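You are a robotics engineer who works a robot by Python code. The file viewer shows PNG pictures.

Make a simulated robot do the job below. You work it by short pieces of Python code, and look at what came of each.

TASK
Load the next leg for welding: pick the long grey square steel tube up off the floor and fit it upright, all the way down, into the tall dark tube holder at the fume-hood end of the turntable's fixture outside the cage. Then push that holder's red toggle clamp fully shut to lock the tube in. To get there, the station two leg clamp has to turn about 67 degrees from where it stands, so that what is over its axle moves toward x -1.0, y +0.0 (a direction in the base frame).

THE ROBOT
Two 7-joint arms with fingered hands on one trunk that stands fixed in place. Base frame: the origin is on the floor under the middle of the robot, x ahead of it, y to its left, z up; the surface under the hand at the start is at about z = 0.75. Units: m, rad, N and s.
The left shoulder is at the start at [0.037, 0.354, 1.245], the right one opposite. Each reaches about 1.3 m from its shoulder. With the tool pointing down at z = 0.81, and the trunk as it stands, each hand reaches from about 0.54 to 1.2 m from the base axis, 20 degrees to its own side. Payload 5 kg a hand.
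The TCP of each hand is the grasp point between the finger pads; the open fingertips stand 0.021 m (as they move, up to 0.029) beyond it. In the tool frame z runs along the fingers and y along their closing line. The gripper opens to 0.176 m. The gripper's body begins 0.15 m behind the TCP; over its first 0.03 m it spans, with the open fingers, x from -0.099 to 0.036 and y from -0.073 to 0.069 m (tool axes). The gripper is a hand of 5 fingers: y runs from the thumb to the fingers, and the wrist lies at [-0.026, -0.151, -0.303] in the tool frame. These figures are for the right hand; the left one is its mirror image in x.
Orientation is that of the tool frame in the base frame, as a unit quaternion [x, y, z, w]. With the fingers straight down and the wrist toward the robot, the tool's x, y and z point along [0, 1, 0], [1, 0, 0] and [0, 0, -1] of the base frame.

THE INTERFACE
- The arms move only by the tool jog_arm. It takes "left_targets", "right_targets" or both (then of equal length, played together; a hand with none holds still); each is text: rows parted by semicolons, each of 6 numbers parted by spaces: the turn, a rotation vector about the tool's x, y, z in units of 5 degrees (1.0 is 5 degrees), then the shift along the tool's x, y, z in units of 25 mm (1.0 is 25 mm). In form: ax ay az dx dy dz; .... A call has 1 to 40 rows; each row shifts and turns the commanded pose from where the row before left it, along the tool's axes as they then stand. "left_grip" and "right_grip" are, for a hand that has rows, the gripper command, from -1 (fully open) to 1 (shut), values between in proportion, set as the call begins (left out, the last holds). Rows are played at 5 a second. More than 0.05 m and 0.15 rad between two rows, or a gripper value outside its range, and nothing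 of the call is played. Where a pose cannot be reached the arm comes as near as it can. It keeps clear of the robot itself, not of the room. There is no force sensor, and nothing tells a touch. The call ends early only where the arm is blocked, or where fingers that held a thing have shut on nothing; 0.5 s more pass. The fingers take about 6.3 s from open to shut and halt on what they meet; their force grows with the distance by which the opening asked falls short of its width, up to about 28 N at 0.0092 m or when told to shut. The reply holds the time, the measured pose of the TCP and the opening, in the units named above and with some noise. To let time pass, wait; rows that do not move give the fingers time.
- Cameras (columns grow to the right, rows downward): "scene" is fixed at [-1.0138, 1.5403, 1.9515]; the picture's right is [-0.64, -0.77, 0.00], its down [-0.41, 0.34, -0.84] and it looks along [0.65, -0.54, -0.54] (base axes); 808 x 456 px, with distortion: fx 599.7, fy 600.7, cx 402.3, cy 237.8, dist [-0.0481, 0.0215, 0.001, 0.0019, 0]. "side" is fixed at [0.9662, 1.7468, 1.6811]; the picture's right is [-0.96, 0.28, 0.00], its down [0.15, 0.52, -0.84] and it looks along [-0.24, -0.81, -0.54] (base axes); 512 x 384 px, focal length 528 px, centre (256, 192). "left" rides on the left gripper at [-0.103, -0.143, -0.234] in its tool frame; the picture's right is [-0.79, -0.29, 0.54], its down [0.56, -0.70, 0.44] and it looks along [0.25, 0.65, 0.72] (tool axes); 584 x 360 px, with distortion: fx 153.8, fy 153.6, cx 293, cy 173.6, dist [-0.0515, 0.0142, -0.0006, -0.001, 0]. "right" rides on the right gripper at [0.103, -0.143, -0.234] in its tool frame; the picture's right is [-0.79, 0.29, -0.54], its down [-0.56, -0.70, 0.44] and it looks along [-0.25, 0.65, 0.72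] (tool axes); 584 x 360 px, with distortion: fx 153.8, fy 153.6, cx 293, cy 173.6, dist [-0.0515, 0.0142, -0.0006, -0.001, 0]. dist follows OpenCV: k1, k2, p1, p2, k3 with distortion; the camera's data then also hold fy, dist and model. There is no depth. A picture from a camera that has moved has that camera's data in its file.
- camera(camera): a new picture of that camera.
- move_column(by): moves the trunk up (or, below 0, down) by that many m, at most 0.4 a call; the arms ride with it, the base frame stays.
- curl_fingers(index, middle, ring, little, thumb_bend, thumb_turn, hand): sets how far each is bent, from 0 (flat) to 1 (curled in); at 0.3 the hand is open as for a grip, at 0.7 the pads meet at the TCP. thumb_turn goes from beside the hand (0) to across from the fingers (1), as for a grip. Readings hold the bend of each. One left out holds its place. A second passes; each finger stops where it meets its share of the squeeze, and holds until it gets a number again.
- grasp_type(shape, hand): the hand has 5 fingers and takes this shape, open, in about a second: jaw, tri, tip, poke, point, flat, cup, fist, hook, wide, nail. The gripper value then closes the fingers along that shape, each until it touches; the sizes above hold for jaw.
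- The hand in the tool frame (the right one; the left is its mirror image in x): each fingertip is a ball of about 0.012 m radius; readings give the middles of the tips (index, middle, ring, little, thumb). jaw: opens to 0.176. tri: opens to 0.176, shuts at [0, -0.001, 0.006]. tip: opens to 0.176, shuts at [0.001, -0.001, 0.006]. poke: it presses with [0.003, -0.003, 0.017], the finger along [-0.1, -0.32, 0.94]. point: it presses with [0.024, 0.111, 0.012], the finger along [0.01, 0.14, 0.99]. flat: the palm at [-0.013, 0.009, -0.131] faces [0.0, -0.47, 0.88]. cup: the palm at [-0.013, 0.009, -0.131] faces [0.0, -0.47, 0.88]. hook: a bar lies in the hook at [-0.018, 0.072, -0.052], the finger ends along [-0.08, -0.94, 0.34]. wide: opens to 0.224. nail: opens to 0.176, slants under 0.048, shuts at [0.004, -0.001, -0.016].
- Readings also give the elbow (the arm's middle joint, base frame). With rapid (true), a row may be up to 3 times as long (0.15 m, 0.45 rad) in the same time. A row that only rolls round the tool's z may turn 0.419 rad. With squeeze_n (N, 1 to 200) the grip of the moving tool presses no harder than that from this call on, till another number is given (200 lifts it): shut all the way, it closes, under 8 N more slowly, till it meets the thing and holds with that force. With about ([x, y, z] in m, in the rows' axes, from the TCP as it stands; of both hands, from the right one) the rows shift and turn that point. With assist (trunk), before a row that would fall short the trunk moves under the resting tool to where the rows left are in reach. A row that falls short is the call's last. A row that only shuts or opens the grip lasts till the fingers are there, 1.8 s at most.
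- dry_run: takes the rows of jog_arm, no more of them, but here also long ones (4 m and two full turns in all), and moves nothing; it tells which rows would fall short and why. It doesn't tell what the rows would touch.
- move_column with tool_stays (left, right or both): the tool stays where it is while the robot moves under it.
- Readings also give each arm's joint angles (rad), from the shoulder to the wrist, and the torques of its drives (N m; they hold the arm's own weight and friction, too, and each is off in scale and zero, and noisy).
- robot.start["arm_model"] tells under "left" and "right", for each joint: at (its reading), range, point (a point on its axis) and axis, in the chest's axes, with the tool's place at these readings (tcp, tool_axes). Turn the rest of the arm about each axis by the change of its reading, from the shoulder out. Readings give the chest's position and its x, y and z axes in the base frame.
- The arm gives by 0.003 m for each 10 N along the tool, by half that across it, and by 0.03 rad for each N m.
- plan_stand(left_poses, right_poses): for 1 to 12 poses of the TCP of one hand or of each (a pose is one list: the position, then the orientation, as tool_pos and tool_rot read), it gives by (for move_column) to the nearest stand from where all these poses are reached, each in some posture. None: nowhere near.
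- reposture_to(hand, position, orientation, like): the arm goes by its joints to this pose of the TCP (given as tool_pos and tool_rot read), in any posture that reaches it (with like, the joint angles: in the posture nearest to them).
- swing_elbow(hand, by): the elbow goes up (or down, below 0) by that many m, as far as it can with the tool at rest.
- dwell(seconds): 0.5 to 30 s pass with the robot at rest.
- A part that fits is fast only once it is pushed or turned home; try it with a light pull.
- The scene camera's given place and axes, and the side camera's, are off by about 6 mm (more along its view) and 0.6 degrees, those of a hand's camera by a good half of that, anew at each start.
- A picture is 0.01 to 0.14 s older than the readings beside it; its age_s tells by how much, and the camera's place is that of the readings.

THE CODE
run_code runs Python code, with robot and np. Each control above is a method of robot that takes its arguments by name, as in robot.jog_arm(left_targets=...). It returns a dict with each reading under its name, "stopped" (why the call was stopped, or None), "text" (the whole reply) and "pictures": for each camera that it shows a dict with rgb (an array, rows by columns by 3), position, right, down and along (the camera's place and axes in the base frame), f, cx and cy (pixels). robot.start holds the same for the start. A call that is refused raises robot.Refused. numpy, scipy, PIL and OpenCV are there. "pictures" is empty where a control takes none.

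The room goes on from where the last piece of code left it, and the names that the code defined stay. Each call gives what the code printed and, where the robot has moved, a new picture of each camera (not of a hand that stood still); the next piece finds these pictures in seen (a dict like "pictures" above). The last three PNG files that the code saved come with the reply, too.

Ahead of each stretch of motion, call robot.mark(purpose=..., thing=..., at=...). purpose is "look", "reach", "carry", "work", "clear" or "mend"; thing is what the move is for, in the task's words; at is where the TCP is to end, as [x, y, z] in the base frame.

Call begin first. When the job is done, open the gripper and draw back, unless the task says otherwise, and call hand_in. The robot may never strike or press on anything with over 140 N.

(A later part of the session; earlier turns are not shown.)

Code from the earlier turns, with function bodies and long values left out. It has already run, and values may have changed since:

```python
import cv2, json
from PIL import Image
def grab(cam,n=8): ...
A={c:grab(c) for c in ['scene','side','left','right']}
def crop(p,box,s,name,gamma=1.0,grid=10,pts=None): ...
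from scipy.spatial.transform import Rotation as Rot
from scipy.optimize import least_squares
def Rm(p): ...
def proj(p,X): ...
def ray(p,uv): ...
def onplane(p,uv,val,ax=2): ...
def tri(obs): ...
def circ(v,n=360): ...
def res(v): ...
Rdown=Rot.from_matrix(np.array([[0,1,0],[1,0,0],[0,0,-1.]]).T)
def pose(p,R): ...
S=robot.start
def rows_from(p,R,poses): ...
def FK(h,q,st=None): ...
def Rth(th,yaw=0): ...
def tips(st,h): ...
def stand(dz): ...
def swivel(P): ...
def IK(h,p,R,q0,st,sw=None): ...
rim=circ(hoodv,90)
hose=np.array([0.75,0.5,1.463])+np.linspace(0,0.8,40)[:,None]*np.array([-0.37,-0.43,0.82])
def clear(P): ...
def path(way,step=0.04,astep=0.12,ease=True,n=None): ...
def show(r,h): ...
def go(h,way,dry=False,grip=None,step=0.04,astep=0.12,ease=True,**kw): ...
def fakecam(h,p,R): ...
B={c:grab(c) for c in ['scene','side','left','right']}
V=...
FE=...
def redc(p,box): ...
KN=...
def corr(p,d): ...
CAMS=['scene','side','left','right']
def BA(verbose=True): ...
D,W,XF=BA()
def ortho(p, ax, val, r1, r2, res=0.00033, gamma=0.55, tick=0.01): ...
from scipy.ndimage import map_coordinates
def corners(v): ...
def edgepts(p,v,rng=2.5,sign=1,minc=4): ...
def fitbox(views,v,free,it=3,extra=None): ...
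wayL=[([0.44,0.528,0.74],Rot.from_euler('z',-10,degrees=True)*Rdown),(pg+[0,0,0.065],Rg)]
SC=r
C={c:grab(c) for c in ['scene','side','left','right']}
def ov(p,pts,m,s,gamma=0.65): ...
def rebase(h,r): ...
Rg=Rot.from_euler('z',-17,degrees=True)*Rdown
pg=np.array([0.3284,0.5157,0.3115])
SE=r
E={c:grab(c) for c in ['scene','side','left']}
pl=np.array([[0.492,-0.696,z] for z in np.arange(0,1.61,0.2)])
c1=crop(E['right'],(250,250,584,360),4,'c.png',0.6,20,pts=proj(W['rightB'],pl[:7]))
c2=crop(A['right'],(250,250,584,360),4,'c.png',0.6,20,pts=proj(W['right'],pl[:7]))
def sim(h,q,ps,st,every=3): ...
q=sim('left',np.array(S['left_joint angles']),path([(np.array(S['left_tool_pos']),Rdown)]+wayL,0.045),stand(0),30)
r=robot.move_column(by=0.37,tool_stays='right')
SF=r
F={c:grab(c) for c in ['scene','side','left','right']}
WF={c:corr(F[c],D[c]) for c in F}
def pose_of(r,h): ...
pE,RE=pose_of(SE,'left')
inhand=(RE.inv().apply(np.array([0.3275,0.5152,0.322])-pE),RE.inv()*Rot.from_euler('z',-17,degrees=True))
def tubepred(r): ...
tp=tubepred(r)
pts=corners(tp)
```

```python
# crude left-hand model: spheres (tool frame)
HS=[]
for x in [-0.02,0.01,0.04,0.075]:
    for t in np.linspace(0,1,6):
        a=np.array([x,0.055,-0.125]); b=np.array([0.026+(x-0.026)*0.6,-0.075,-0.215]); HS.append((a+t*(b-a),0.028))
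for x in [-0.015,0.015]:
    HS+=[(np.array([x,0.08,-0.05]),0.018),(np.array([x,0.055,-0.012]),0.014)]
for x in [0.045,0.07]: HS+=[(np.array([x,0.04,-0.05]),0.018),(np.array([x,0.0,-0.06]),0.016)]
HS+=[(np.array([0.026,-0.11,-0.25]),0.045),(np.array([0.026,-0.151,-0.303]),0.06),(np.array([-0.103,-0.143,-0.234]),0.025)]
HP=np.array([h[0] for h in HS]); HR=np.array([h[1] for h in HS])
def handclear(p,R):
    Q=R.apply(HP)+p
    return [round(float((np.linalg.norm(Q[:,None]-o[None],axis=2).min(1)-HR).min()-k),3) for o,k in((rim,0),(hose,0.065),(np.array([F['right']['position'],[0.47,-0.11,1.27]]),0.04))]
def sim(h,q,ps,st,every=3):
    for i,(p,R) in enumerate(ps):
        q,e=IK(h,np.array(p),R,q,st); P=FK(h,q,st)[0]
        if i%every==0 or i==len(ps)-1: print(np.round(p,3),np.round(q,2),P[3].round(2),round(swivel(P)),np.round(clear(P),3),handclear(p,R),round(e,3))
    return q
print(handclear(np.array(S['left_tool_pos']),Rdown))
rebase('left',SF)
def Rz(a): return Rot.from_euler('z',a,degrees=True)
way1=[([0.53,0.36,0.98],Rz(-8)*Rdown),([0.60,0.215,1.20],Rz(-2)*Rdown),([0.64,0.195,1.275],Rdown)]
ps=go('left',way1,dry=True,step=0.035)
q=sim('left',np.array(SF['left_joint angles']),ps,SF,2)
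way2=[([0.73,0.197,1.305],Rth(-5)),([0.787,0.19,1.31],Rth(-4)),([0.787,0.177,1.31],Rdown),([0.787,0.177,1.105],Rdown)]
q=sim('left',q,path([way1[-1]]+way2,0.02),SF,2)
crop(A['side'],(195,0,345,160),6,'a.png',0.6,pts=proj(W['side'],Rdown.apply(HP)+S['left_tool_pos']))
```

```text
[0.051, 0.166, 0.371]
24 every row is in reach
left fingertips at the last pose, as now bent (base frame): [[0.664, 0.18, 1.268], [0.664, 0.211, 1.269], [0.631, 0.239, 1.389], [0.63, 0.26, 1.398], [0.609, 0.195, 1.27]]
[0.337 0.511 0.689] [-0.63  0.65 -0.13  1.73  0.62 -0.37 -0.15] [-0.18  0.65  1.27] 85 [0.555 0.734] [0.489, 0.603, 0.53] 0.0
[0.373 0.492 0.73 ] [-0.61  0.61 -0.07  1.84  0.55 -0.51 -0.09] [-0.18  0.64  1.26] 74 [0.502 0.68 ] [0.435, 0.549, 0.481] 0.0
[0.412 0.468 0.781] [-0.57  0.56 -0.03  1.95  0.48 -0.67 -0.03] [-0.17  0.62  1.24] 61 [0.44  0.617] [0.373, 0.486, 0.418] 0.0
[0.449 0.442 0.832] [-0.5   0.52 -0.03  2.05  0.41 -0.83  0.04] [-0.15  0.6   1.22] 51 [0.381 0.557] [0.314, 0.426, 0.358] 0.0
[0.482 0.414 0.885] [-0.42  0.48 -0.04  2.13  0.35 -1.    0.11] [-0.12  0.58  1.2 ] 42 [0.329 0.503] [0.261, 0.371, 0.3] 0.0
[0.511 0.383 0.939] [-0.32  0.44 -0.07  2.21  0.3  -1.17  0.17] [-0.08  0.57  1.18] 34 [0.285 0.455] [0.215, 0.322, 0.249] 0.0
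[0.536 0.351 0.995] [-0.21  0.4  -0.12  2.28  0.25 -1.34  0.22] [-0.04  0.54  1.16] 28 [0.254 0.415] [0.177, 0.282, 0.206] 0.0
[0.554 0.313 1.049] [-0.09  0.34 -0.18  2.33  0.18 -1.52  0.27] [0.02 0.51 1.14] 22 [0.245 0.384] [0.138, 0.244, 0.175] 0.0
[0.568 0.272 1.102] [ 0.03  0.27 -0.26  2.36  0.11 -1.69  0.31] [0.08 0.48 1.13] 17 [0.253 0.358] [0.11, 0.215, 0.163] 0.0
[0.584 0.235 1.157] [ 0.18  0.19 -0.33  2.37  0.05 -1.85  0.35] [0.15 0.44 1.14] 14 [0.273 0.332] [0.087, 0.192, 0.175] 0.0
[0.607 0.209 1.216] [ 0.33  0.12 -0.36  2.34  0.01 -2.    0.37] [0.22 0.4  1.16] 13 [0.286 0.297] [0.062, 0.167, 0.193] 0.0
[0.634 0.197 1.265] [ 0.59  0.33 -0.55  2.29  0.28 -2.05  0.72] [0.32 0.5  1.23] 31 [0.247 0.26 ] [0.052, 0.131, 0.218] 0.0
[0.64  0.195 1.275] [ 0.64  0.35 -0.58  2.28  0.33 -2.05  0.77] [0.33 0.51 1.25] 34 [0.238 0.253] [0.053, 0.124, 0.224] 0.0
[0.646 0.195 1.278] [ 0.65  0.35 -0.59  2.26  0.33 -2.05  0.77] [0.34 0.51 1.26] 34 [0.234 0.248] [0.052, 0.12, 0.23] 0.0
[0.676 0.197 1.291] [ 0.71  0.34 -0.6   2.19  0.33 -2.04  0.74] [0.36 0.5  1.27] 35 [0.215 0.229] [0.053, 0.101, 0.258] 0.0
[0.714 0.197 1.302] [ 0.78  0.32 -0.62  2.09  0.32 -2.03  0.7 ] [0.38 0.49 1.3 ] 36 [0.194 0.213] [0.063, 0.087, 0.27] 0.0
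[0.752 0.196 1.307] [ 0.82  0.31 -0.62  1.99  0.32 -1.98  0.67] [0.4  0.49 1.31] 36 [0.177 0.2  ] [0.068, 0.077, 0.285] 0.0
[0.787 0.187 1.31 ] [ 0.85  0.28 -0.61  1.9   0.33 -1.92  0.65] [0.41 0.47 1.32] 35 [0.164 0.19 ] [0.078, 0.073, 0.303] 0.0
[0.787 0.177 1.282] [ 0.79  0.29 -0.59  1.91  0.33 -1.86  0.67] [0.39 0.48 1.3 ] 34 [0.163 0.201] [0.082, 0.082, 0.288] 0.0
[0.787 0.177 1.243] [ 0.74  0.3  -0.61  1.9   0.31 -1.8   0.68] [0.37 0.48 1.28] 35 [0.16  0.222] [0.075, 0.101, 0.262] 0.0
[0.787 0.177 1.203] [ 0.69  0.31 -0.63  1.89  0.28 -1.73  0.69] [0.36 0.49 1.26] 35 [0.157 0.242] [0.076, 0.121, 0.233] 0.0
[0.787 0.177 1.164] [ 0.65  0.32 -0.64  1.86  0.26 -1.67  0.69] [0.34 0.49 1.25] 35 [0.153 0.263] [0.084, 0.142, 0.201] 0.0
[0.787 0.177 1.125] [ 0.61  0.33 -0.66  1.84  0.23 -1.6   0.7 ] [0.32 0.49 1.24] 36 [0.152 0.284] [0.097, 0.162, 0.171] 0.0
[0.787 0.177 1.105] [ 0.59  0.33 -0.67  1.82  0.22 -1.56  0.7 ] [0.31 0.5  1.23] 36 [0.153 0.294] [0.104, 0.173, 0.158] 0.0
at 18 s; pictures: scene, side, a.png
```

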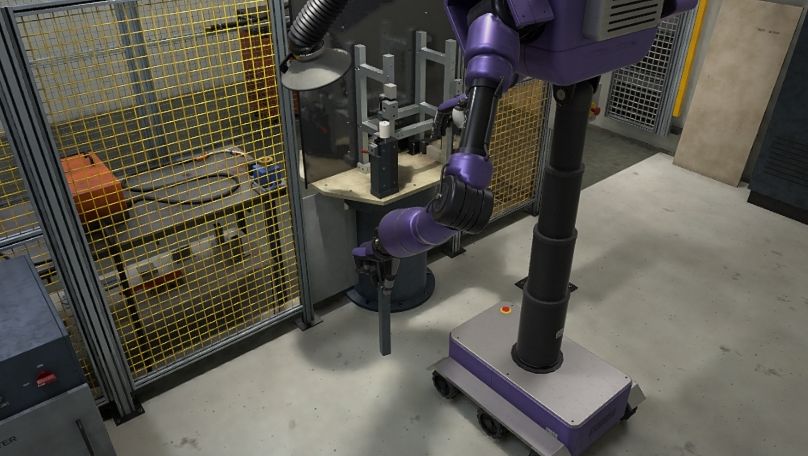

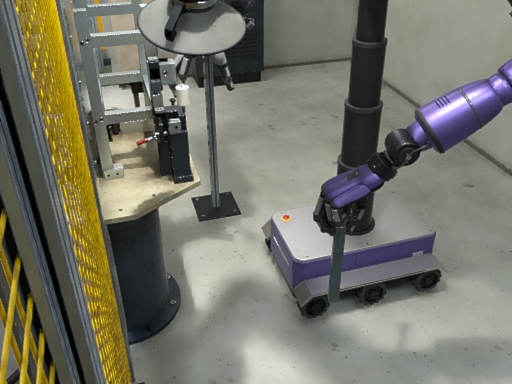

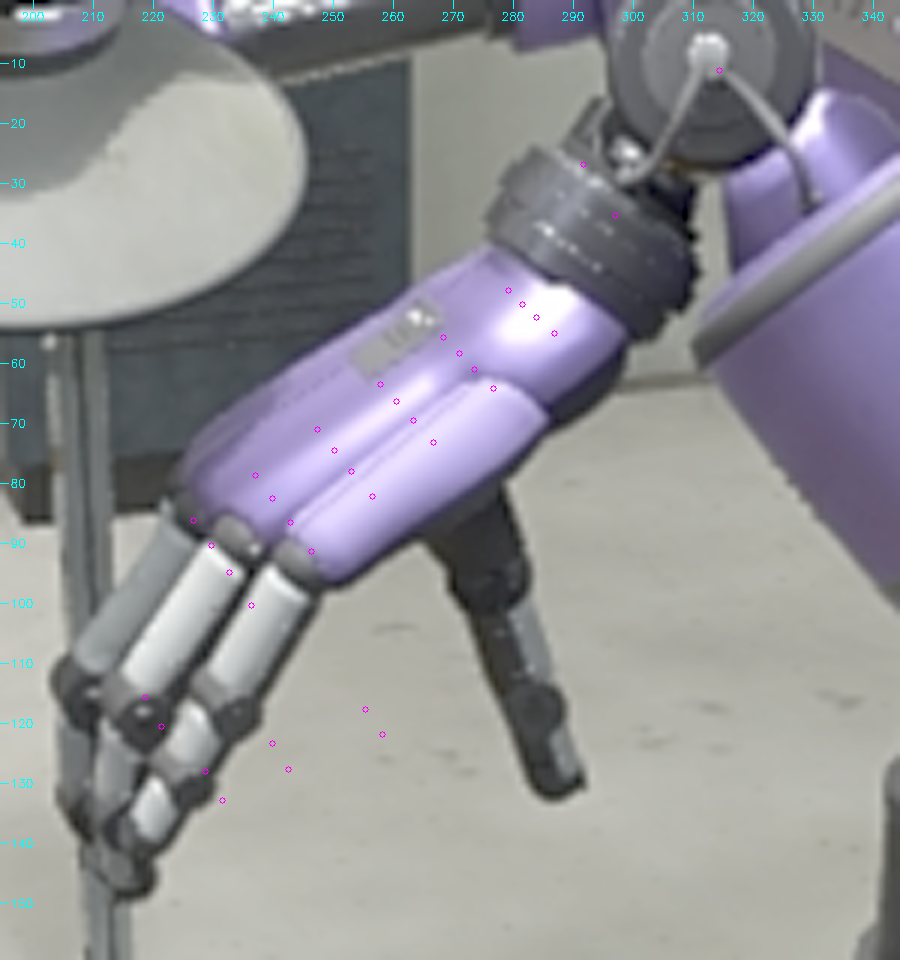

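```python
way1=[([0.53,0.355,0.98],Rz(-8)*Rdown),([0.60,0.21,1.20],Rz(-2)*Rdown),([0.645,0.19,1.275],Rdown)]
robot.mark(purpose='carry',thing='long grey square steel tube',at=[0.787,0.177,1.105])
r=go('left',way1,step=0.035)
SG=r
G={c:grab(c) for c in ['scene','side','left','right']}
WG={c:corr(G[c],D[c]) for c in G}
tp=tubepred(r); print(tp)
pts=corners(tp)
Image.fromarray(np.hstack([ov(WG[c],pts,70,5) for c in ['scene','side']])).save('a.png')
def vis(p,X):
    c=(X-p['position'])@Rm(p); m=(c[:,2]>0.01)&(np.hypot(c[:,0],c[:,1])<2.3*c[:,2]); return proj(p,X[m]) if m.any() else np.zeros((0,2))
crop(WG['left'],(0,0,584,360),2,'b.png',0.65,20,pts=vis(WG['left'],np.vstack([pts,rim,hose])))
crop(WG['right'],(0,0,300,200),4,'c.png',0.65,20,pts=vis(WG['right'],pts))
```

```text
t 24.4 stopped None
  tool_pos [0.6436, 0.1896, 1.276]
  tool_rot [0.707, 0.707, 0.0, 0.0]
  grip_width 0.0297
  bend [0.64, 0.64, 1.0, 1.0, 0.62, 1.0]
  fingertips [[-0.0151, 0.0244, 0.0072], [0.0162, 0.0255, 0.0071], [0.0447, -0.007, -0.1136], [0.0646, -0.0091, -0.1226], [-0.0009, -0.0311, 0.0054]]
  joint angles [0.642, 0.347, -0.593, 2.274, 0.307, -2.04, 0.771]
  joint torques [34.94, -1.72, 19.24, 17.6, -2.89, 6.77, 0.04]
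  elbow [0.3297, 0.5054, 1.2547]
  chest [0.0231, 0.0016, 1.6155] [[0.9999, -0.0001, -0.0145], [0.0001, 1.0, -0.0004], [0.0145, 0.0004, 0.9999]]
  swivel 34.161064089608494 clear [np.float64(0.23792670248587766), np.float64(0.2564022746915335)] fk err [ 0.0134 -0.0015 -0.0077]
[0.6421 0.1899 1.2884 0.0028 0.0004 0.0043 0.032  0.322 ]
at 24 s; pictures: scene, left, side, a.png, b.png, c.png
```

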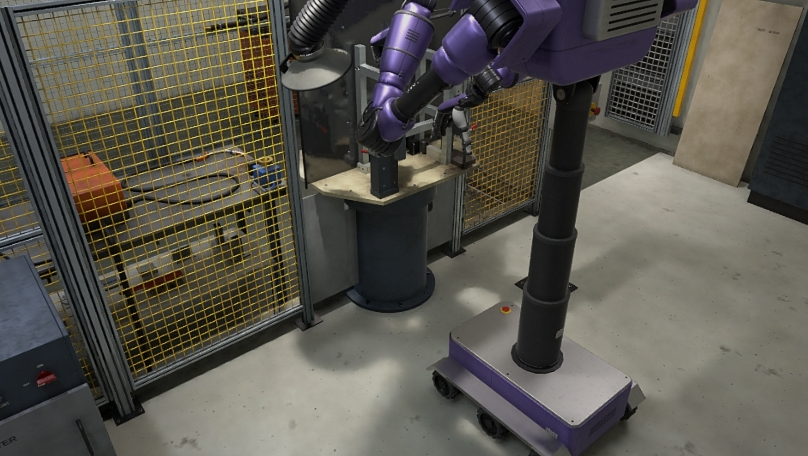

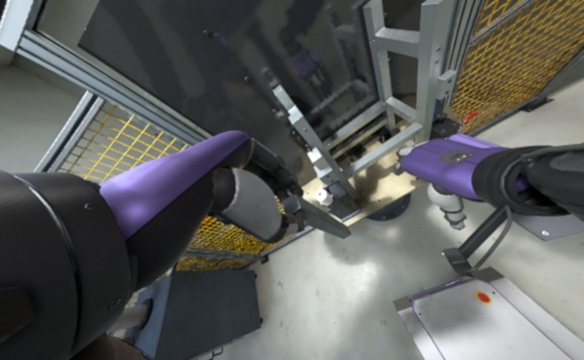

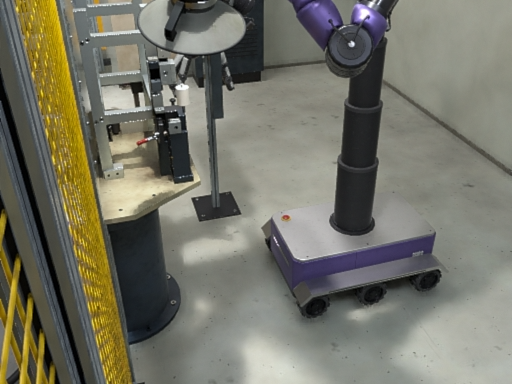

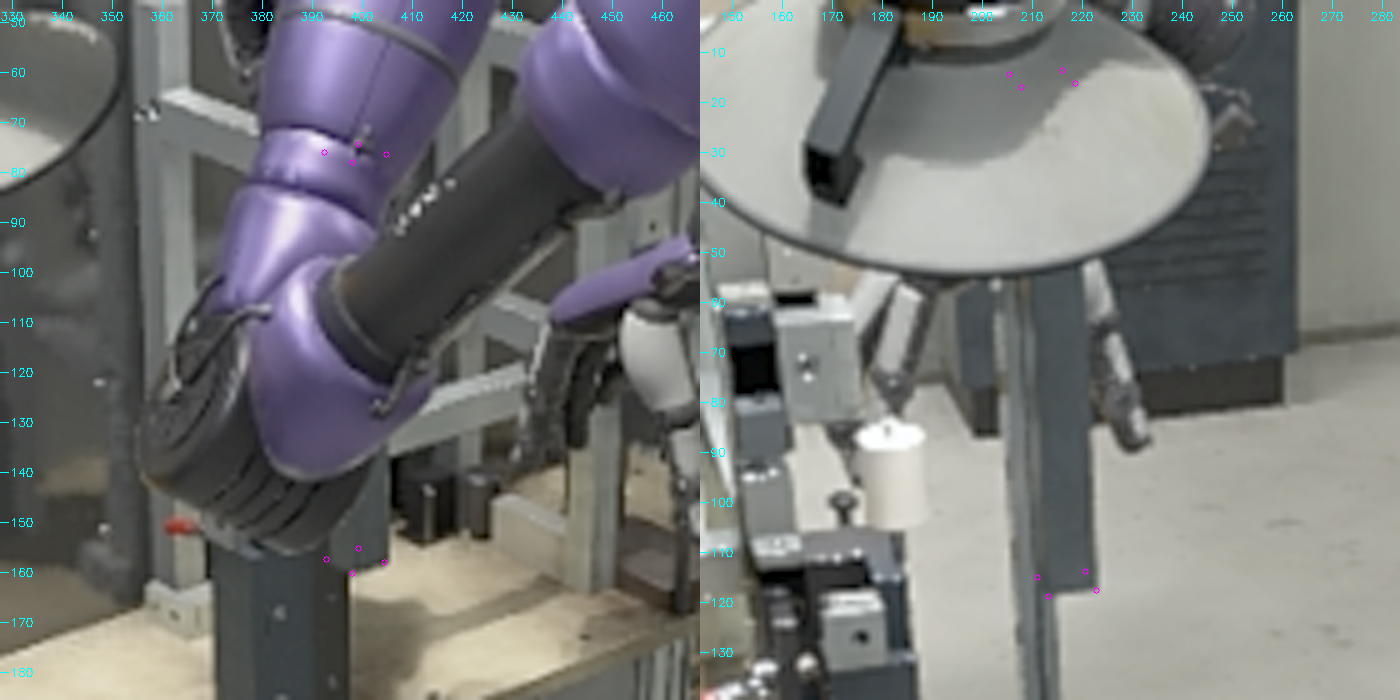

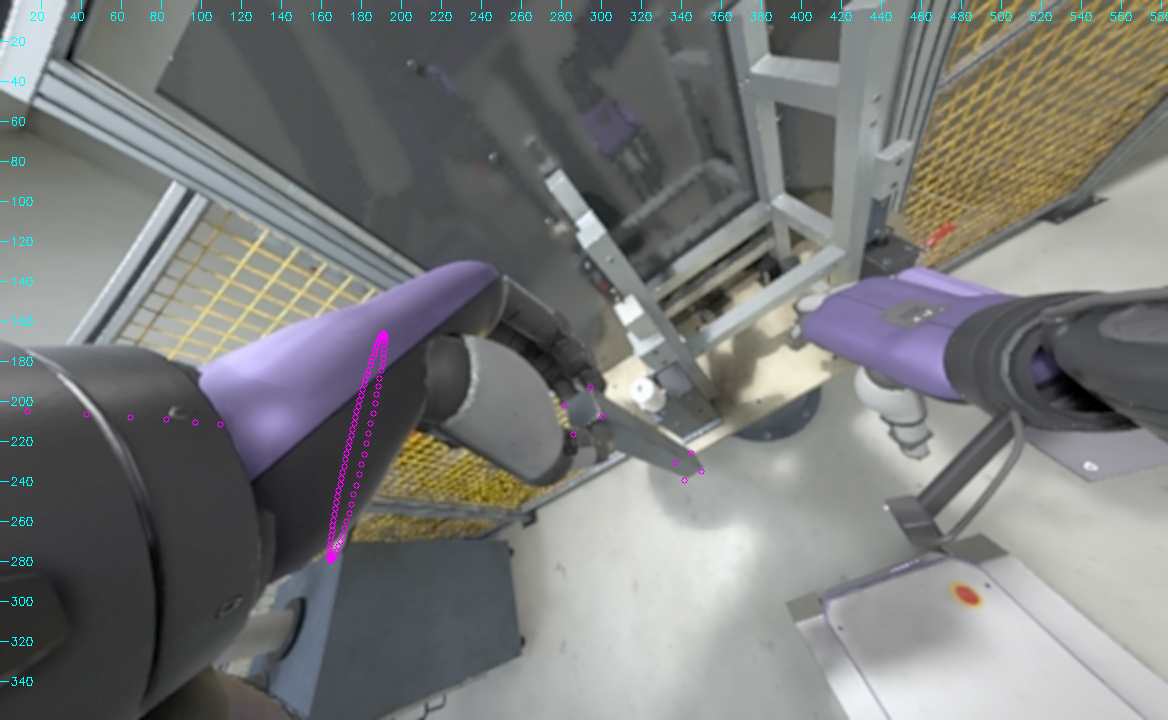

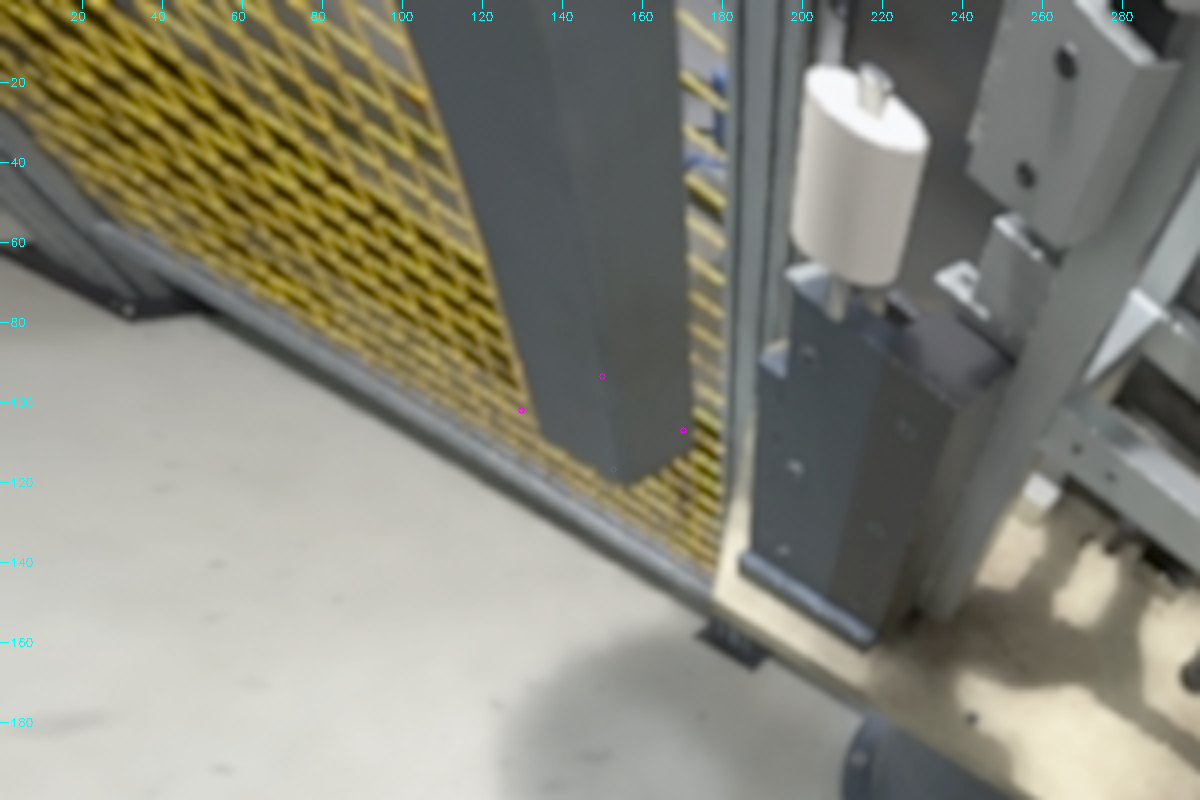

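```python
XA=np.array(list(XF.values()))
crop(WG['left'],(275,140,375,245),10,'a.png',0.6,10,pts=vis(WG['left'],np.vstack([pts,XA])))
c1=crop(WG['right'],(120,80,190,130),10,'b.png',0.6,10,pts=vis(WG['right'],pts))
c2=crop(WG['side'],(200,100,235,125),20,'b.png',0.6,5,pts=vis(WG['side'],pts))
c3=crop(WG['scene'],(380,140,415,165),20,'b.png',0.6,5,pts=vis(WG['scene'],pts))
c4=crop(WG['left'],(325,218,360,243),20,'b.png',0.6,5,pts=vis(WG['left'],pts))
Image.fromarray(np.vstack([np.hstack([c1,c2]),np.hstack([c3,c4])])).save('b.png')
```

```text
at 24 s; pictures: a.png, b.png
```

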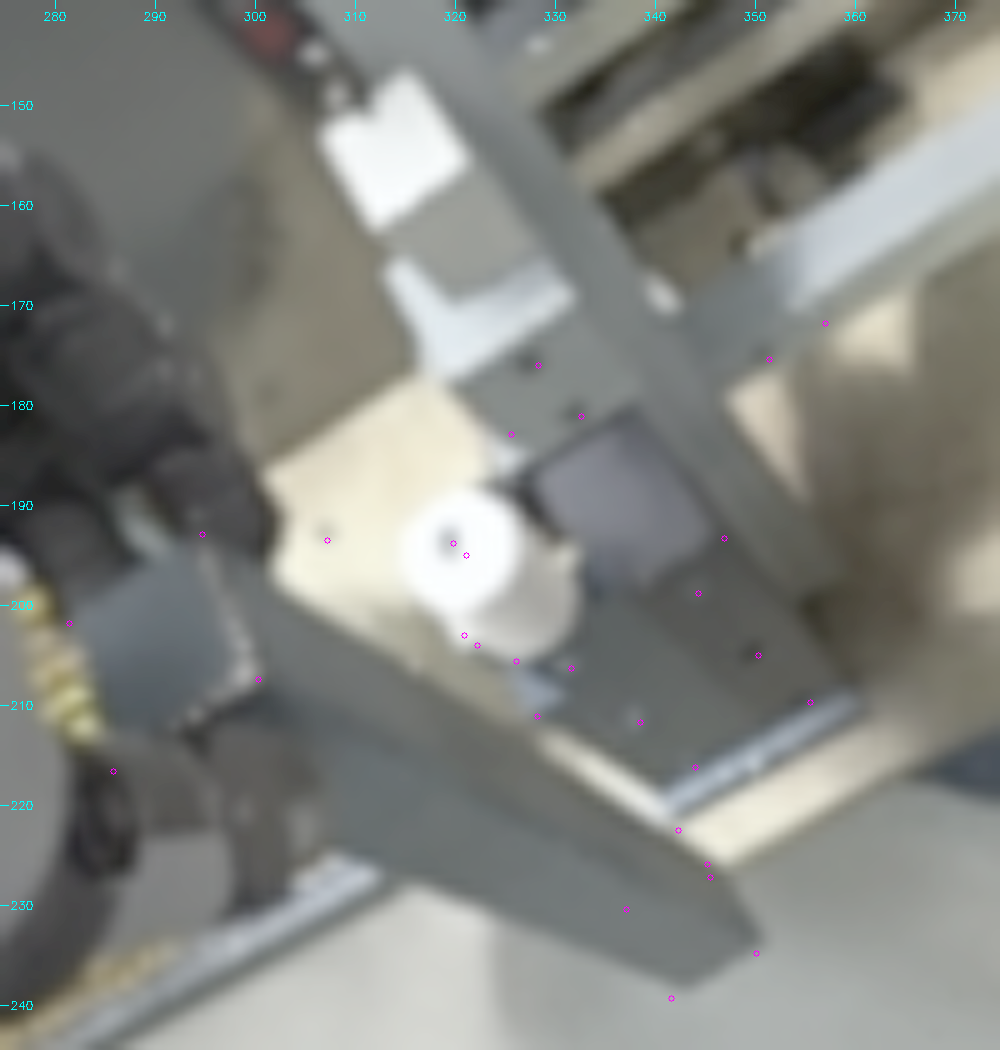

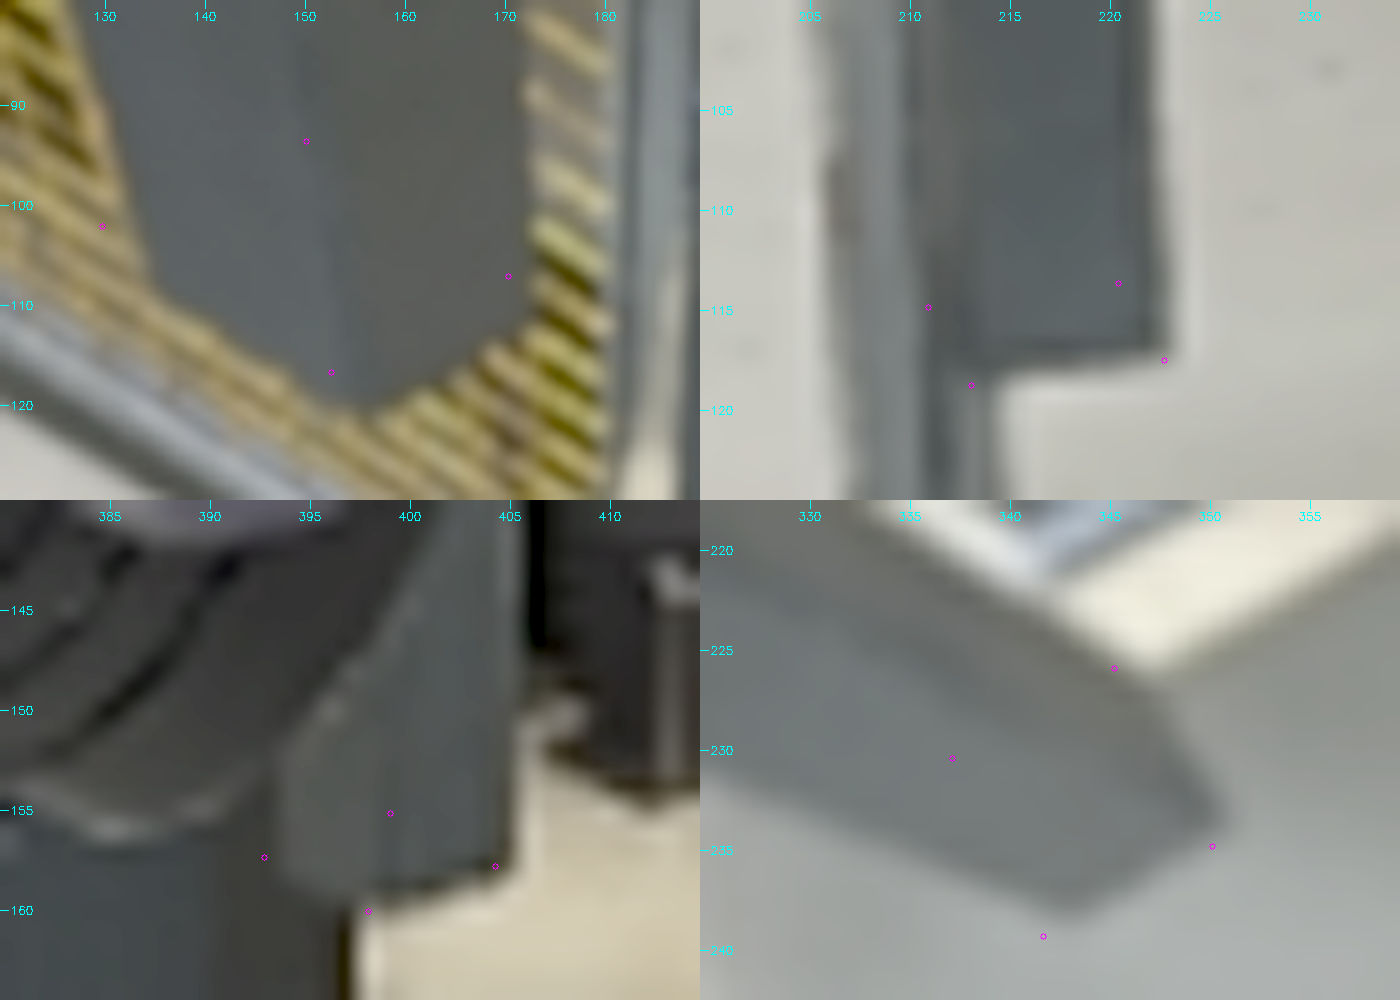

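```python
def track(p0,p1,uv,guess=None,w=7):
    g0=cv2.cvtColor(p0['rgb'],cv2.COLOR_RGB2GRAY).astype(float); g1=cv2.cvtColor(p1['rgb'],cv2.COLOR_RGB2GRAY).astype(float)
    yy,xx=np.mgrid[-w:w+1,-w:w+1]
    def s(g,q):
        a=map_coordinates(g,[yy+q[1],xx+q[0]],order=1,mode='nearest').ravel(); a=a-a.mean(); return a/np.linalg.norm(a)
    a=s(g0,uv); r=least_squares(lambda q:s(g1,q)-a,np.array(guess if guess is not None else uv,float),diff_step=1e-4)
    return tuple(r.x),r.cost
V['rightG']=('right',G['right']); V['leftG']=('left',G['left']); V['leftC']=('left',C['left'])
for k in FE:
    if 'rightB' in FE[k]:
        gs=np.array(FE[k]['rightB'])+proj(WG['right'],XF[k])[0]-proj(W['rightB'],XF[k])[0]
        q,c=track(B['right'],G['right'],FE[k]['rightB'],gs); print(k,np.round(np.array(q)-gs,2),round(c,3))
        if c<0.08 and np.linalg.norm(np.array(q)-gs)<1.2: FE[k]['rightG']=q
for k,uv in {'pin_top':(319.3,193.5),'roller_top':(320.5,194.4),'gb_up':(327.2,175.7),'gb_lo':(331.8,180.8),'bar1':(351,175),'bar2':(356.4,171.4),'th1':(307.1,192.7),'bolt2':(349.7,204.6),'bb2':(337.8,211.4),'bb1':(331,206),'holder_top_nr':(346,193)}.items(): FE[k]['leftG']=uv
FE['estop']['leftG']=redc(G['left'],(470,285,500,310))
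V['leftF']=('left',F['left']); FE['estop']['leftF']=redc(F['left'],(470,100,500,130))
FE['tG_mm']={'rightG':(155.2,122),'scene':(405.3,158.3),'leftG':(351.3,233.6)}
FE['tG_mp']={'rightG':(134.3,107.8),'scene':(398.9,160.3),'leftG':(342.8,238.7),'side':(222.9,117.4)}
FE['tG_pm']={'rightG':(172.9,111.3),'leftG':(346.8,226.3)}
TG=tips(SC,'left'); KN+=[('leftC',TG[0],(294.2,183.0)),('leftC',TG[1],(282.7,190.7))]
FE['tube_top']['leftC']=(308.2,211.2)
FE['t0_mp']={'leftC':(347.5,239),'scene':(384,422.3),'side':(330.4,372)}
FE['t0_mm']={'leftC':(355,235),'scene':(391.3,419.5)}
D,W,XF=BA()
```

```text
pin_top [0.64 2.13] 0.009
roller_top [0.76 2.29] 0.021
holder_top_nr [-0.37 -0.69] 0.349
wall_top_corner [0.61 1.58] 0.006
gb_up [0.22 2.23] 0.006
gb_lo [0.38 1.67] 0.01
bolt1 [-0.23  2.2 ] 0.257
bb1 [0.42 1.17] 0.022
bb2 [0.44 1.23] 0.021
bar1 [0.14 0.93] 0.082
bar2 [-0.09  0.93] 0.012
smallplate [0.49 1.48] 0.005
estop [0.01 0.03] 0.106
scene [-0.0005  0.0015 -0.0037  0.0009 -0.0017 -0.0045]
side [ 0.0013  0.0015 -0.0006  0.0037  0.0011  0.0062]
left [ 0.0042 -0.0004 -0.0008 -0.0016  0.0015  0.0072]
right [ 0.0001 -0.0036 -0.0044 -0.0025 -0.0024 -0.0013]
pin_top [0.7474 0.1778 1.0846] {'scene': [-0.2, -0.5], 'side': [-0.1, -0.2], 'left': [0.2, 0.3], 'right': [-0.3, -0.1], 'rightB': [0.2, 0.1], 'leftG': [-0.2, -0.0]}
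roller_top [0.747  0.1779 1.0746] {'scene': [0.1, -0.1], 'side': [-0.1, 0.3], 'left': [0.0, -0.2], 'right': [-0.0, -0.1], 'rightB': [-0.0, 0.1], 'leftG': [-0.1, 0.3]}
table_corner [0.7157 0.2125 0.7488] {'side': [-0.1, 0.1], 'left': [-0.1, -0.2], 'right': [-0.1, 0.2]}
holder_top_nr [0.7466 0.1106 0.9878] {'scene': [0.2, 0.5], 'left': [0.0, 0.0], 'right': [0.1, -0.1], 'rightB': [-0.1, -0.2], 'leftG': [0.3, -0.0]}
base_corner [0.7402 0.2143 0.7546] {'side': [-0.1, -0.0], 'left': [-0.3, -0.1], 'right': [-0.1, 0.9]}
grey_hole [0.7818 0.2175 0.9599] {'scene': [-0.2, -0.2], 'side': [0.0, 0.1], 'left': [0.1, 0.0]}
wall_top_corner [0.7474 0.1975 0.988 ] {'scene': [-0.3, 0.0], 'side': [1.1, -0.3], 'left': [-0.2, 0.0], 'rightB': [0.1, 0.1]}
step_corner [0.7476 0.2108 0.9358] {'scene': [-0.3, 0.0], 'side': [0.0, 0.0], 'left': [0.1, -0.0]}
tube_top [0.327  0.5147 0.3225] {'scene': [0.1, 0.2], 'side': [0.2, 0.2], 'left': [0.3, -0.0], 'leftC': [-0.2, -0.2]}
gb_up [0.7586 0.1219 1.126 ] {'scene': [-0.0, 0.2], 'right': [0.0, -0.1], 'rightB': [0.0, -0.1], 'leftG': [0.3, -0.0]}
gb_lo [0.758  0.1219 1.0895] {'scene': [-0.1, -0.0], 'right': [-0.1, -0.1], 'rightB': [0.2, -0.0], 'left': [0.1, 0.1], 'leftG': [0.1, 0.0]}
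bolt1 [0.7451 0.1304 0.9624] {'scene': [0.1, 0.1], 'right': [0.1, 0.2], 'rightB': [-0.3, 0.1], 'left': [-0.3, -0.5]}
bolt2 [0.746  0.1297 0.8794] {'scene': [0.1, -0.2], 'right': [0.1, -0.3], 'left': [0.1, 0.2], 'leftG': [0.1, 0.1]}
bolt3 [0.748  0.1265 0.7961] {'scene': [0.1, -0.0], 'left': [-0.0, 0.0]}
bb1 [0.7465 0.1857 0.9602] {'scene': [-0.3, 0.5], 'left': [0.2, 0.0], 'rightB': [0.1, -0.2], 'leftG': [0.1, -0.0]}
bb2 [0.7455 0.1852 0.8826] {'scene': [-0.0, -0.2], 'left': [-0.1, -0.2], 'right': [-0.0, -0.3], 'rightB': [-0.2, 0.4], 'leftG': [0.2, -0.0]}
bb3 [0.7457 0.1853 0.8033] {'scene': [0.0, -0.1], 'left': [-0.2, -0.0], 'right': [0.0, 0.3]}
bar1 [0.8071 0.0603 0.9706] {'scene': [-0.1, -0.1], 'left': [0.0, 0.0], 'right': [-0.0, -0.0], 'rightB': [0.1, 0.1], 'leftG': [-0.1, 0.1]}
bar2 [0.8073 0.0359 0.9706] {'scene': [0.1, -0.6], 'left': [-0.2, -0.1], 'right': [-0.2, -0.0], 'rightB': [-0.1, 0.3], 'rightG': [0.1, -0.1], 'leftG': [0.1, 0.0]}
th1 [0.9903 0.3166 0.7506] {'side': [-0.1, -0.1], 'left': [0.2, 0.3], 'right': [0.2, -0.1], 'leftG': [-0.1, 0.4]}
th2 [0.8797 0.2629 0.7517] {'side': [-0.0, -0.0], 'left': [0.0, 0.0]}
th3 [0.745  0.0177 0.7493] {'left': [-0.0, -0.0], 'right': [-0.0, 0.0]}
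smallplate [0.8217 0.1554 1.0028] {'side': [-0.1, -0.0], 'left': [-0.0, -0.1], 'rightB': [-0.1, 0.0]}
estop [ 0.2779 -0.1169  0.2866] {'scene': [0.1, -0.1], 'side': [0.2, -0.2], 'rightB': [0.2, -0.1], 'leftG': [-0.7, -0.0], 'leftF': [0.3, 0.3]}
tG_mm [0.6239 0.1705 0.9637] {'rightG': [0.1, -0.1], 'scene': [0.1, 0.2], 'leftG': [0.0, 0.9]}
tG_mp [0.6246 0.2013 0.9643] {'rightG': [-0.1, -0.1], 'scene': [0.3, 0.1], 'leftG': [0.2, -0.1], 'side': [-0.2, 0.1]}
tG_pm [0.6538 0.1684 0.9683] {'rightG': [-0.1, 0.0], 'leftG': [0.1, -0.7]}
t0_mp [ 0.316   0.5349 -0.0008] {'leftC': [0.1, 0.2], 'scene': [-0.1, 0.0], 'side': [-0.2, -0.1]}
t0_mm [0.3063 0.5041 0.0024] {'leftC': [0.1, 0.0], 'scene': [-0.1, -0.0]}
[[0.3, -0.1], [0.8, 0.2], [0.1, 0.7], [0.3, 0.1], [0.5, 0.4], [0.0, 0.4], [0.2, 0.4], [-0.1, -0.0], [-0.7, -0.6], [0.9, 0.0], [0.2, 0.1], [0.0, 0.4], [0.0, 0.0], [-0.4, -0.1], [-0.3, -0.0], [-0.4, 0.3]]
at 24 s; pictures: none, as the robot has not moved
```

```python
import inspect
for k in FE:
    if 'rightB' in FE[k]:
        gs=np.array(FE[k]['rightB'])+[0.8,2.0]
        q,c=track(B['right'],G['right'],FE[k]['rightB'],gs)
        if c<0.09 and k!='estop': FE[k]['rightG']=q
FE['estop']['rightG']=redc(G['right'],(160,325,192,355))
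print(B['right']['position'],F['right']['position'],G['right']['position'])
def BA(verbose=True,only=None):
    names=list(FE); X0=np.array([tri([(V[c][1],np.array(uv)) for c,uv in FE[k].items()])[0] for k in names])
    hv=[v for v in V if V[v][0] in('left','right')]
    def unpack(x):
        D={c:x[6*i:6*i+6] for i,c in enumerate(CAMS)}; E={v:x[24+6*i:30+6*i] for i,v in enumerate(hv)}
        return D,E,x[24+6*len(hv):].reshape(-1,3)
    IDX={v:[i for i,k in enumerate(names) if v in FE[k]] for v in V}; UV={v:np.array([FE[names[i]][v] for i in IDX[v]]) for v in V}
    def f(x):
        D,E,X=unpack(x); W={v:corr(p,D[c]+E.get(v,0)) for v,(c,p) in V.items()}; out=[]
        for v in V:
            if IDX[v]: out+=list(((proj(W[v],X[IDX[v]])-UV[v])/0.3).ravel())
        for v,P,uv in KN: out+=list((proj(W[v] if v not in hv else corr(V[v][1],D[V[v][0]]),P)[0]-uv)/0.6)
        for c in CAMS:
            k=1 if c in('scene','side') else 0.55
            out+=list(D[c][:3]/(np.array([.004,.004,.007])*k))+list(D[c][3:]/(0.007*k))
        for v in hv: out+=list(E[v][:3]/0.001)+list(E[v][3:]/0.001)
        return np.array(out)
    r=least_squares(f,np.r_[np.zeros(24+6*len(hv)),X0.ravel()],loss='soft_l1',x_scale=0.003)
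    D,E,X=unpack(r.x); W={v:corr(p,D[c]+E.get(v,0)) for v,(c,p) in V.items()}
    if verbose:
        for c in D: print(c,D[c])
        for v in hv: print(v,Rm(V[v][1])@E[v][:3],E[v][3:])
        for k,P in zip(names,X):
            if only is None or any(k.startswith(o) for o in only): print(k,P,{v:np.round(proj(W[v],P)[0]-uv,1).tolist() for v,uv in FE[k].items()})
    return D,W,dict(zip(names,X))
D,W,XF=BA(only=['t','roller','holder','wall','step','grey'])
WG={'scene':corr(G['scene'],D['scene']),'side':corr(G['side'],D['side']),'left':W['leftG'],'right':W['rightG']}
v0=tp.copy(); v0[3]=-0.01; v0[4]=0.005
tg=fitbox([WG['left'],WG['right'],WG['side']],v0,[0,1,2,3,4,5,6],extra=lambda v:list((v[:3]-tp[:3])/0.002))
cc=corners(tg); print(cc[4:].mean(0))
c1=crop(WG['right'],(90,0,190,130),6,'b.png',0.6,10,pts=vis(WG['right'],np.vstack([cc[4:]+t*(cc[:4]-cc[4:]) for t in np.linspace(0,0.5,8)])))
c2=crop(WG['left'],(275,170,360,248),10,'b.png',0.6,10,pts=vis(WG['left'],np.vstack([cc[4:]+t*(cc[:4]-cc[4:]) for t in np.linspace(0,1,4)])))
Image.fromarray(np.hstack([c1,c2])).save('b.png')
o=[ortho(W[v],2,0.9878,(0.73,0.85),(0.11,0.23),0.00025) for v in ['side','leftG','left','right','rightB','rightG']]
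Image.fromarray(np.vstack([np.hstack(o[:3]),np.hstack(o[3:])])).save('a.png')
```

```text
[0.4892 0.0213 1.1904] [0.4879 0.0217 1.1893] [0.4882 0.0216 1.1896]
scene [-0.0007  0.002  -0.0026  0.0011 -0.0018 -0.0038]
side [ 0.0018  0.0012 -0.0001  0.0033  0.0007  0.0067]
left [ 0.004  -0.0005 -0.0003 -0.0013  0.0003  0.0076]
right [ 0.0001 -0.0027 -0.0039 -0.0005 -0.0023 -0.0022]
left [ 0.0002 -0.001  -0.0003] [ 0.0001 -0.     -0.0006]
right [-0.0002  0.0009  0.0004] [-0.0002 -0.0003 -0.0001]
rightB [-0.     -0.0008 -0.0008] [-0.0008 -0.0001  0.    ]
rightG [0.0003 0.0008 0.0006] [ 0.0015  0.0001 -0.    ]
leftG [-0.001  -0.0011 -0.0014] [-0.0001 -0.0002  0.0002]
leftC [0.0001 0.0002 0.0003] [-0.0002  0.      0.0001]
leftF [-0.0011  0.     -0.0002] [-0.0002  0.0008  0.0005]
roller_top [0.7469 0.1779 1.0741] {'scene': [0.1, -0.0], 'side': [-0.1, 0.3], 'left': [0.1, -0.1], 'right': [0.1, -0.1], 'rightB': [0.0, 0.1], 'leftG': [-0.1, 0.2], 'rightG': [-0.2, -0.1]}
table_corner [0.716  0.2125 0.7485] {'side': [-0.1, 0.1], 'left': [-0.1, -0.2], 'right': [-0.1, 0.2]}
holder_top_nr [0.7467 0.1106 0.9873] {'scene': [0.2, 0.5], 'left': [0.0, 0.0], 'right': [0.1, -0.1], 'rightB': [-0.1, -0.2], 'leftG': [0.3, -0.1]}
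grey_hole [0.7818 0.2174 0.9596] {'scene': [-0.2, -0.2], 'side': [0.0, 0.1], 'left': [0.1, 0.0]}
wall_top_corner [0.7473 0.1975 0.9876] {'scene': [-0.2, 0.1], 'side': [1.1, -0.3], 'left': [-0.1, 0.1], 'rightB': [0.1, 0.1], 'rightG': [0.0, -0.0]}
step_corner [0.7477 0.2108 0.9355] {'scene': [-0.3, 0.0], 'side': [0.0, 0.0], 'left': [0.1, -0.0]}
tube_top [0.3278 0.5149 0.3223] {'scene': [0.1, 0.1], 'side': [0.1, 0.1], 'left': [0.2, -0.0], 'leftC': [-0.2, -0.1]}
th1 [0.9904 0.3168 0.7506] {'side': [-0.1, -0.1], 'left': [0.1, 0.3], 'right': [0.2, -0.1], 'leftG': [-0.1, 0.4]}
th2 [0.8799 0.2629 0.7515] {'side': [-0.0, -0.0], 'left': [0.0, 0.0]}
th3 [0.7455 0.0176 0.7486] {'left': [-0.0, -0.0], 'right': [-0.0, 0.0]}
tG_mm [0.6239 0.1707 0.9637] {'rightG': [0.1, -0.1], 'scene': [0.1, 0.1], 'leftG': [-0.0, 0.9]}
tG_mp [0.6246 0.2016 0.9641] {'rightG': [-0.0, -0.1], 'scene': [0.2, 0.1], 'leftG': [0.1, -0.1], 'side': [-0.1, 0.1]}
tG_pm [0.6535 0.1683 0.9689] {'rightG': [-0.1, 0.0], 'leftG': [0.1, -0.6]}
t0_mp [ 0.317   0.5353 -0.0009] {'leftC': [0.1, 0.2], 'scene': [-0.1, -0.0], 'side': [-0.2, -0.1]}
t0_mm [0.3074 0.5045 0.0022] {'leftC': [0.1, 0.0], 'scene': [-0.1, -0.0]}
fit [ 0.6423  0.1893  1.2862 -0.0076  0.0021  0.1576  0.0329  0.322 ] yaw 9.0 n 62 med 0.19
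[0.6419 0.1868 0.9642]
at 24 s; pictures: b.png, a.png
```

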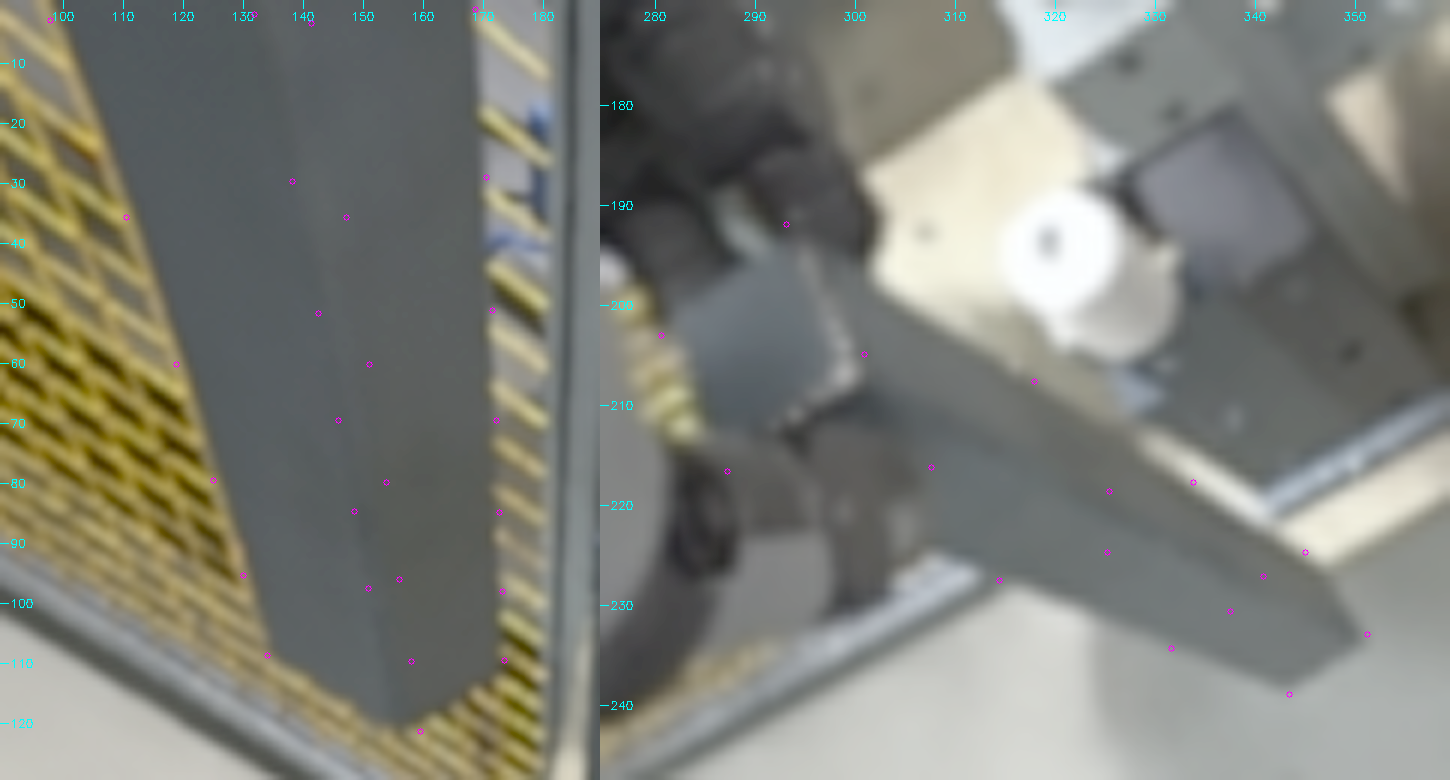

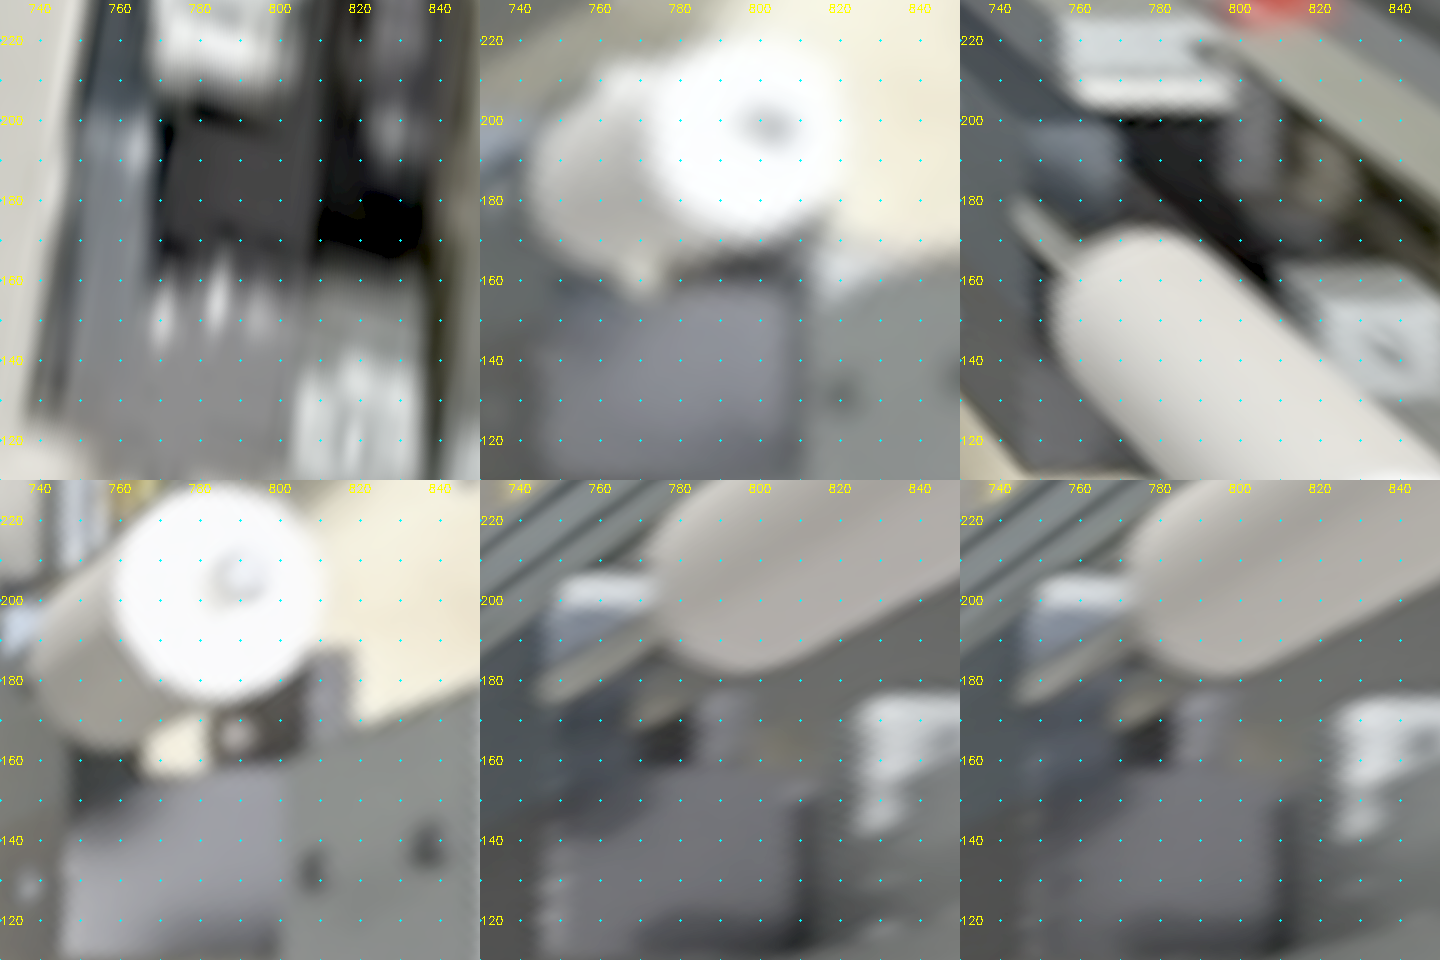

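```python
def fitman(obs,v0,free=[0,1,2,3,4,5,6],extra=None):
    v0=np.array(v0,float)
    def f(x):
        v=v0.copy(); v[free]=x; C=corners(v); o=[]
        for p,k,uv in obs:
            if isinstance(k,int): o+=list(proj(p,C[k])[0]-uv)
            else:
                X=C[k[0]]+np.linspace(0,1,60)[:,None]*(C[k[1]]-C[k[0]]); u=vis(p,X); i=min(np.linalg.norm(u-uv,axis=1).argmin(),len(u)-2)
                d=u[i+1]-u[i]; e=np.array(uv)-u[i]; o.append((d[0]*e[1]-d[1]*e[0])/np.linalg.norm(d))
        return np.array(o+(extra(v) if extra else []))
    r=least_squares(f,v0[free],loss='soft_l1',f_scale=0.5,x_scale=0.01); v=v0.copy(); v[free]=r.x
    print('top',v[:3],'bottom',corners(v)[4:].mean(0),'rot deg',np.degrees(v[3:6]).round(2),'w,L',v[6:],'\n',r.fun.round(1)); return v
pR,pL,pS,pC=WG['right'],WG['left'],WG['side'],WG['scene']
obs=[(pR,5,(134.3,107.8)),(pR,6,(155.2,122)),(pR,7,(172.9,111.3))]+[(pR,(1,5),q) for q in[(100.5,0),(112.2,35.7),(120,60.2),(126,79.5)]]+[(pR,(3,7),q) for q in[(168.6,5),(170.3,36),(171.7,70)]]+[(pR,(2,6),q) for q in[(135.5,5),(147.5,67),(152.5,103)]]
obs+=[(pL,5,(342.8,238.7)),(pL,6,(351.3,233.6)),(pL,7,(346.8,226.3)),(pL,2,(299.6,207.8)),(pL,3,(294,193.3)),(pL,0,(281.3,201.5)),(pL,(1,5),(314,227.3))]
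obs+=[(pS,5,(222.9,117.4)),(pS,(1,5),(222.3,100)),(pS,(4,5),(216,118.2))]
obs+=[(pC,6,(405.3,158.3)),(pC,5,(398.9,160.3)),(pC,(0,4),(393.3,154)),(pC,(2,6),(405.7,143))]
tg=fitman(obs,v0)
pG,RG=pose_of(SG,'left')
inhand=(RG.inv().apply(tg[:3]-pG),RG.inv()*Rot.from_rotvec(tg[3:6])); print(inhand[0])
```

```text
top [0.6428 0.1897 1.2861] bottom [0.6405 0.1857 0.9641] rot deg [-0.72  0.42 -0.29] w,L [0.0314 0.322 ] 
 [ 0.2 -0.   1.  -0.5  0.3  0.8 -1.8 -0.3  0.1  0.1 -0.3 -0.1 -0.1 -0.3 -0.2  0.7  0.1 -0.1 -0.1  0.6 -0.3 -0.8 -0.  -1.1  0.3 -0.8  0.1 -0.3  0.2 -0.2  0.1
 -0.5 -0.2  0.1 -0.2  0.2  0.1  0.7 -0.5]
[ 0.0001 -0.0008 -0.0101]
at 24 s; pictures: none, as the robot has not moved
```

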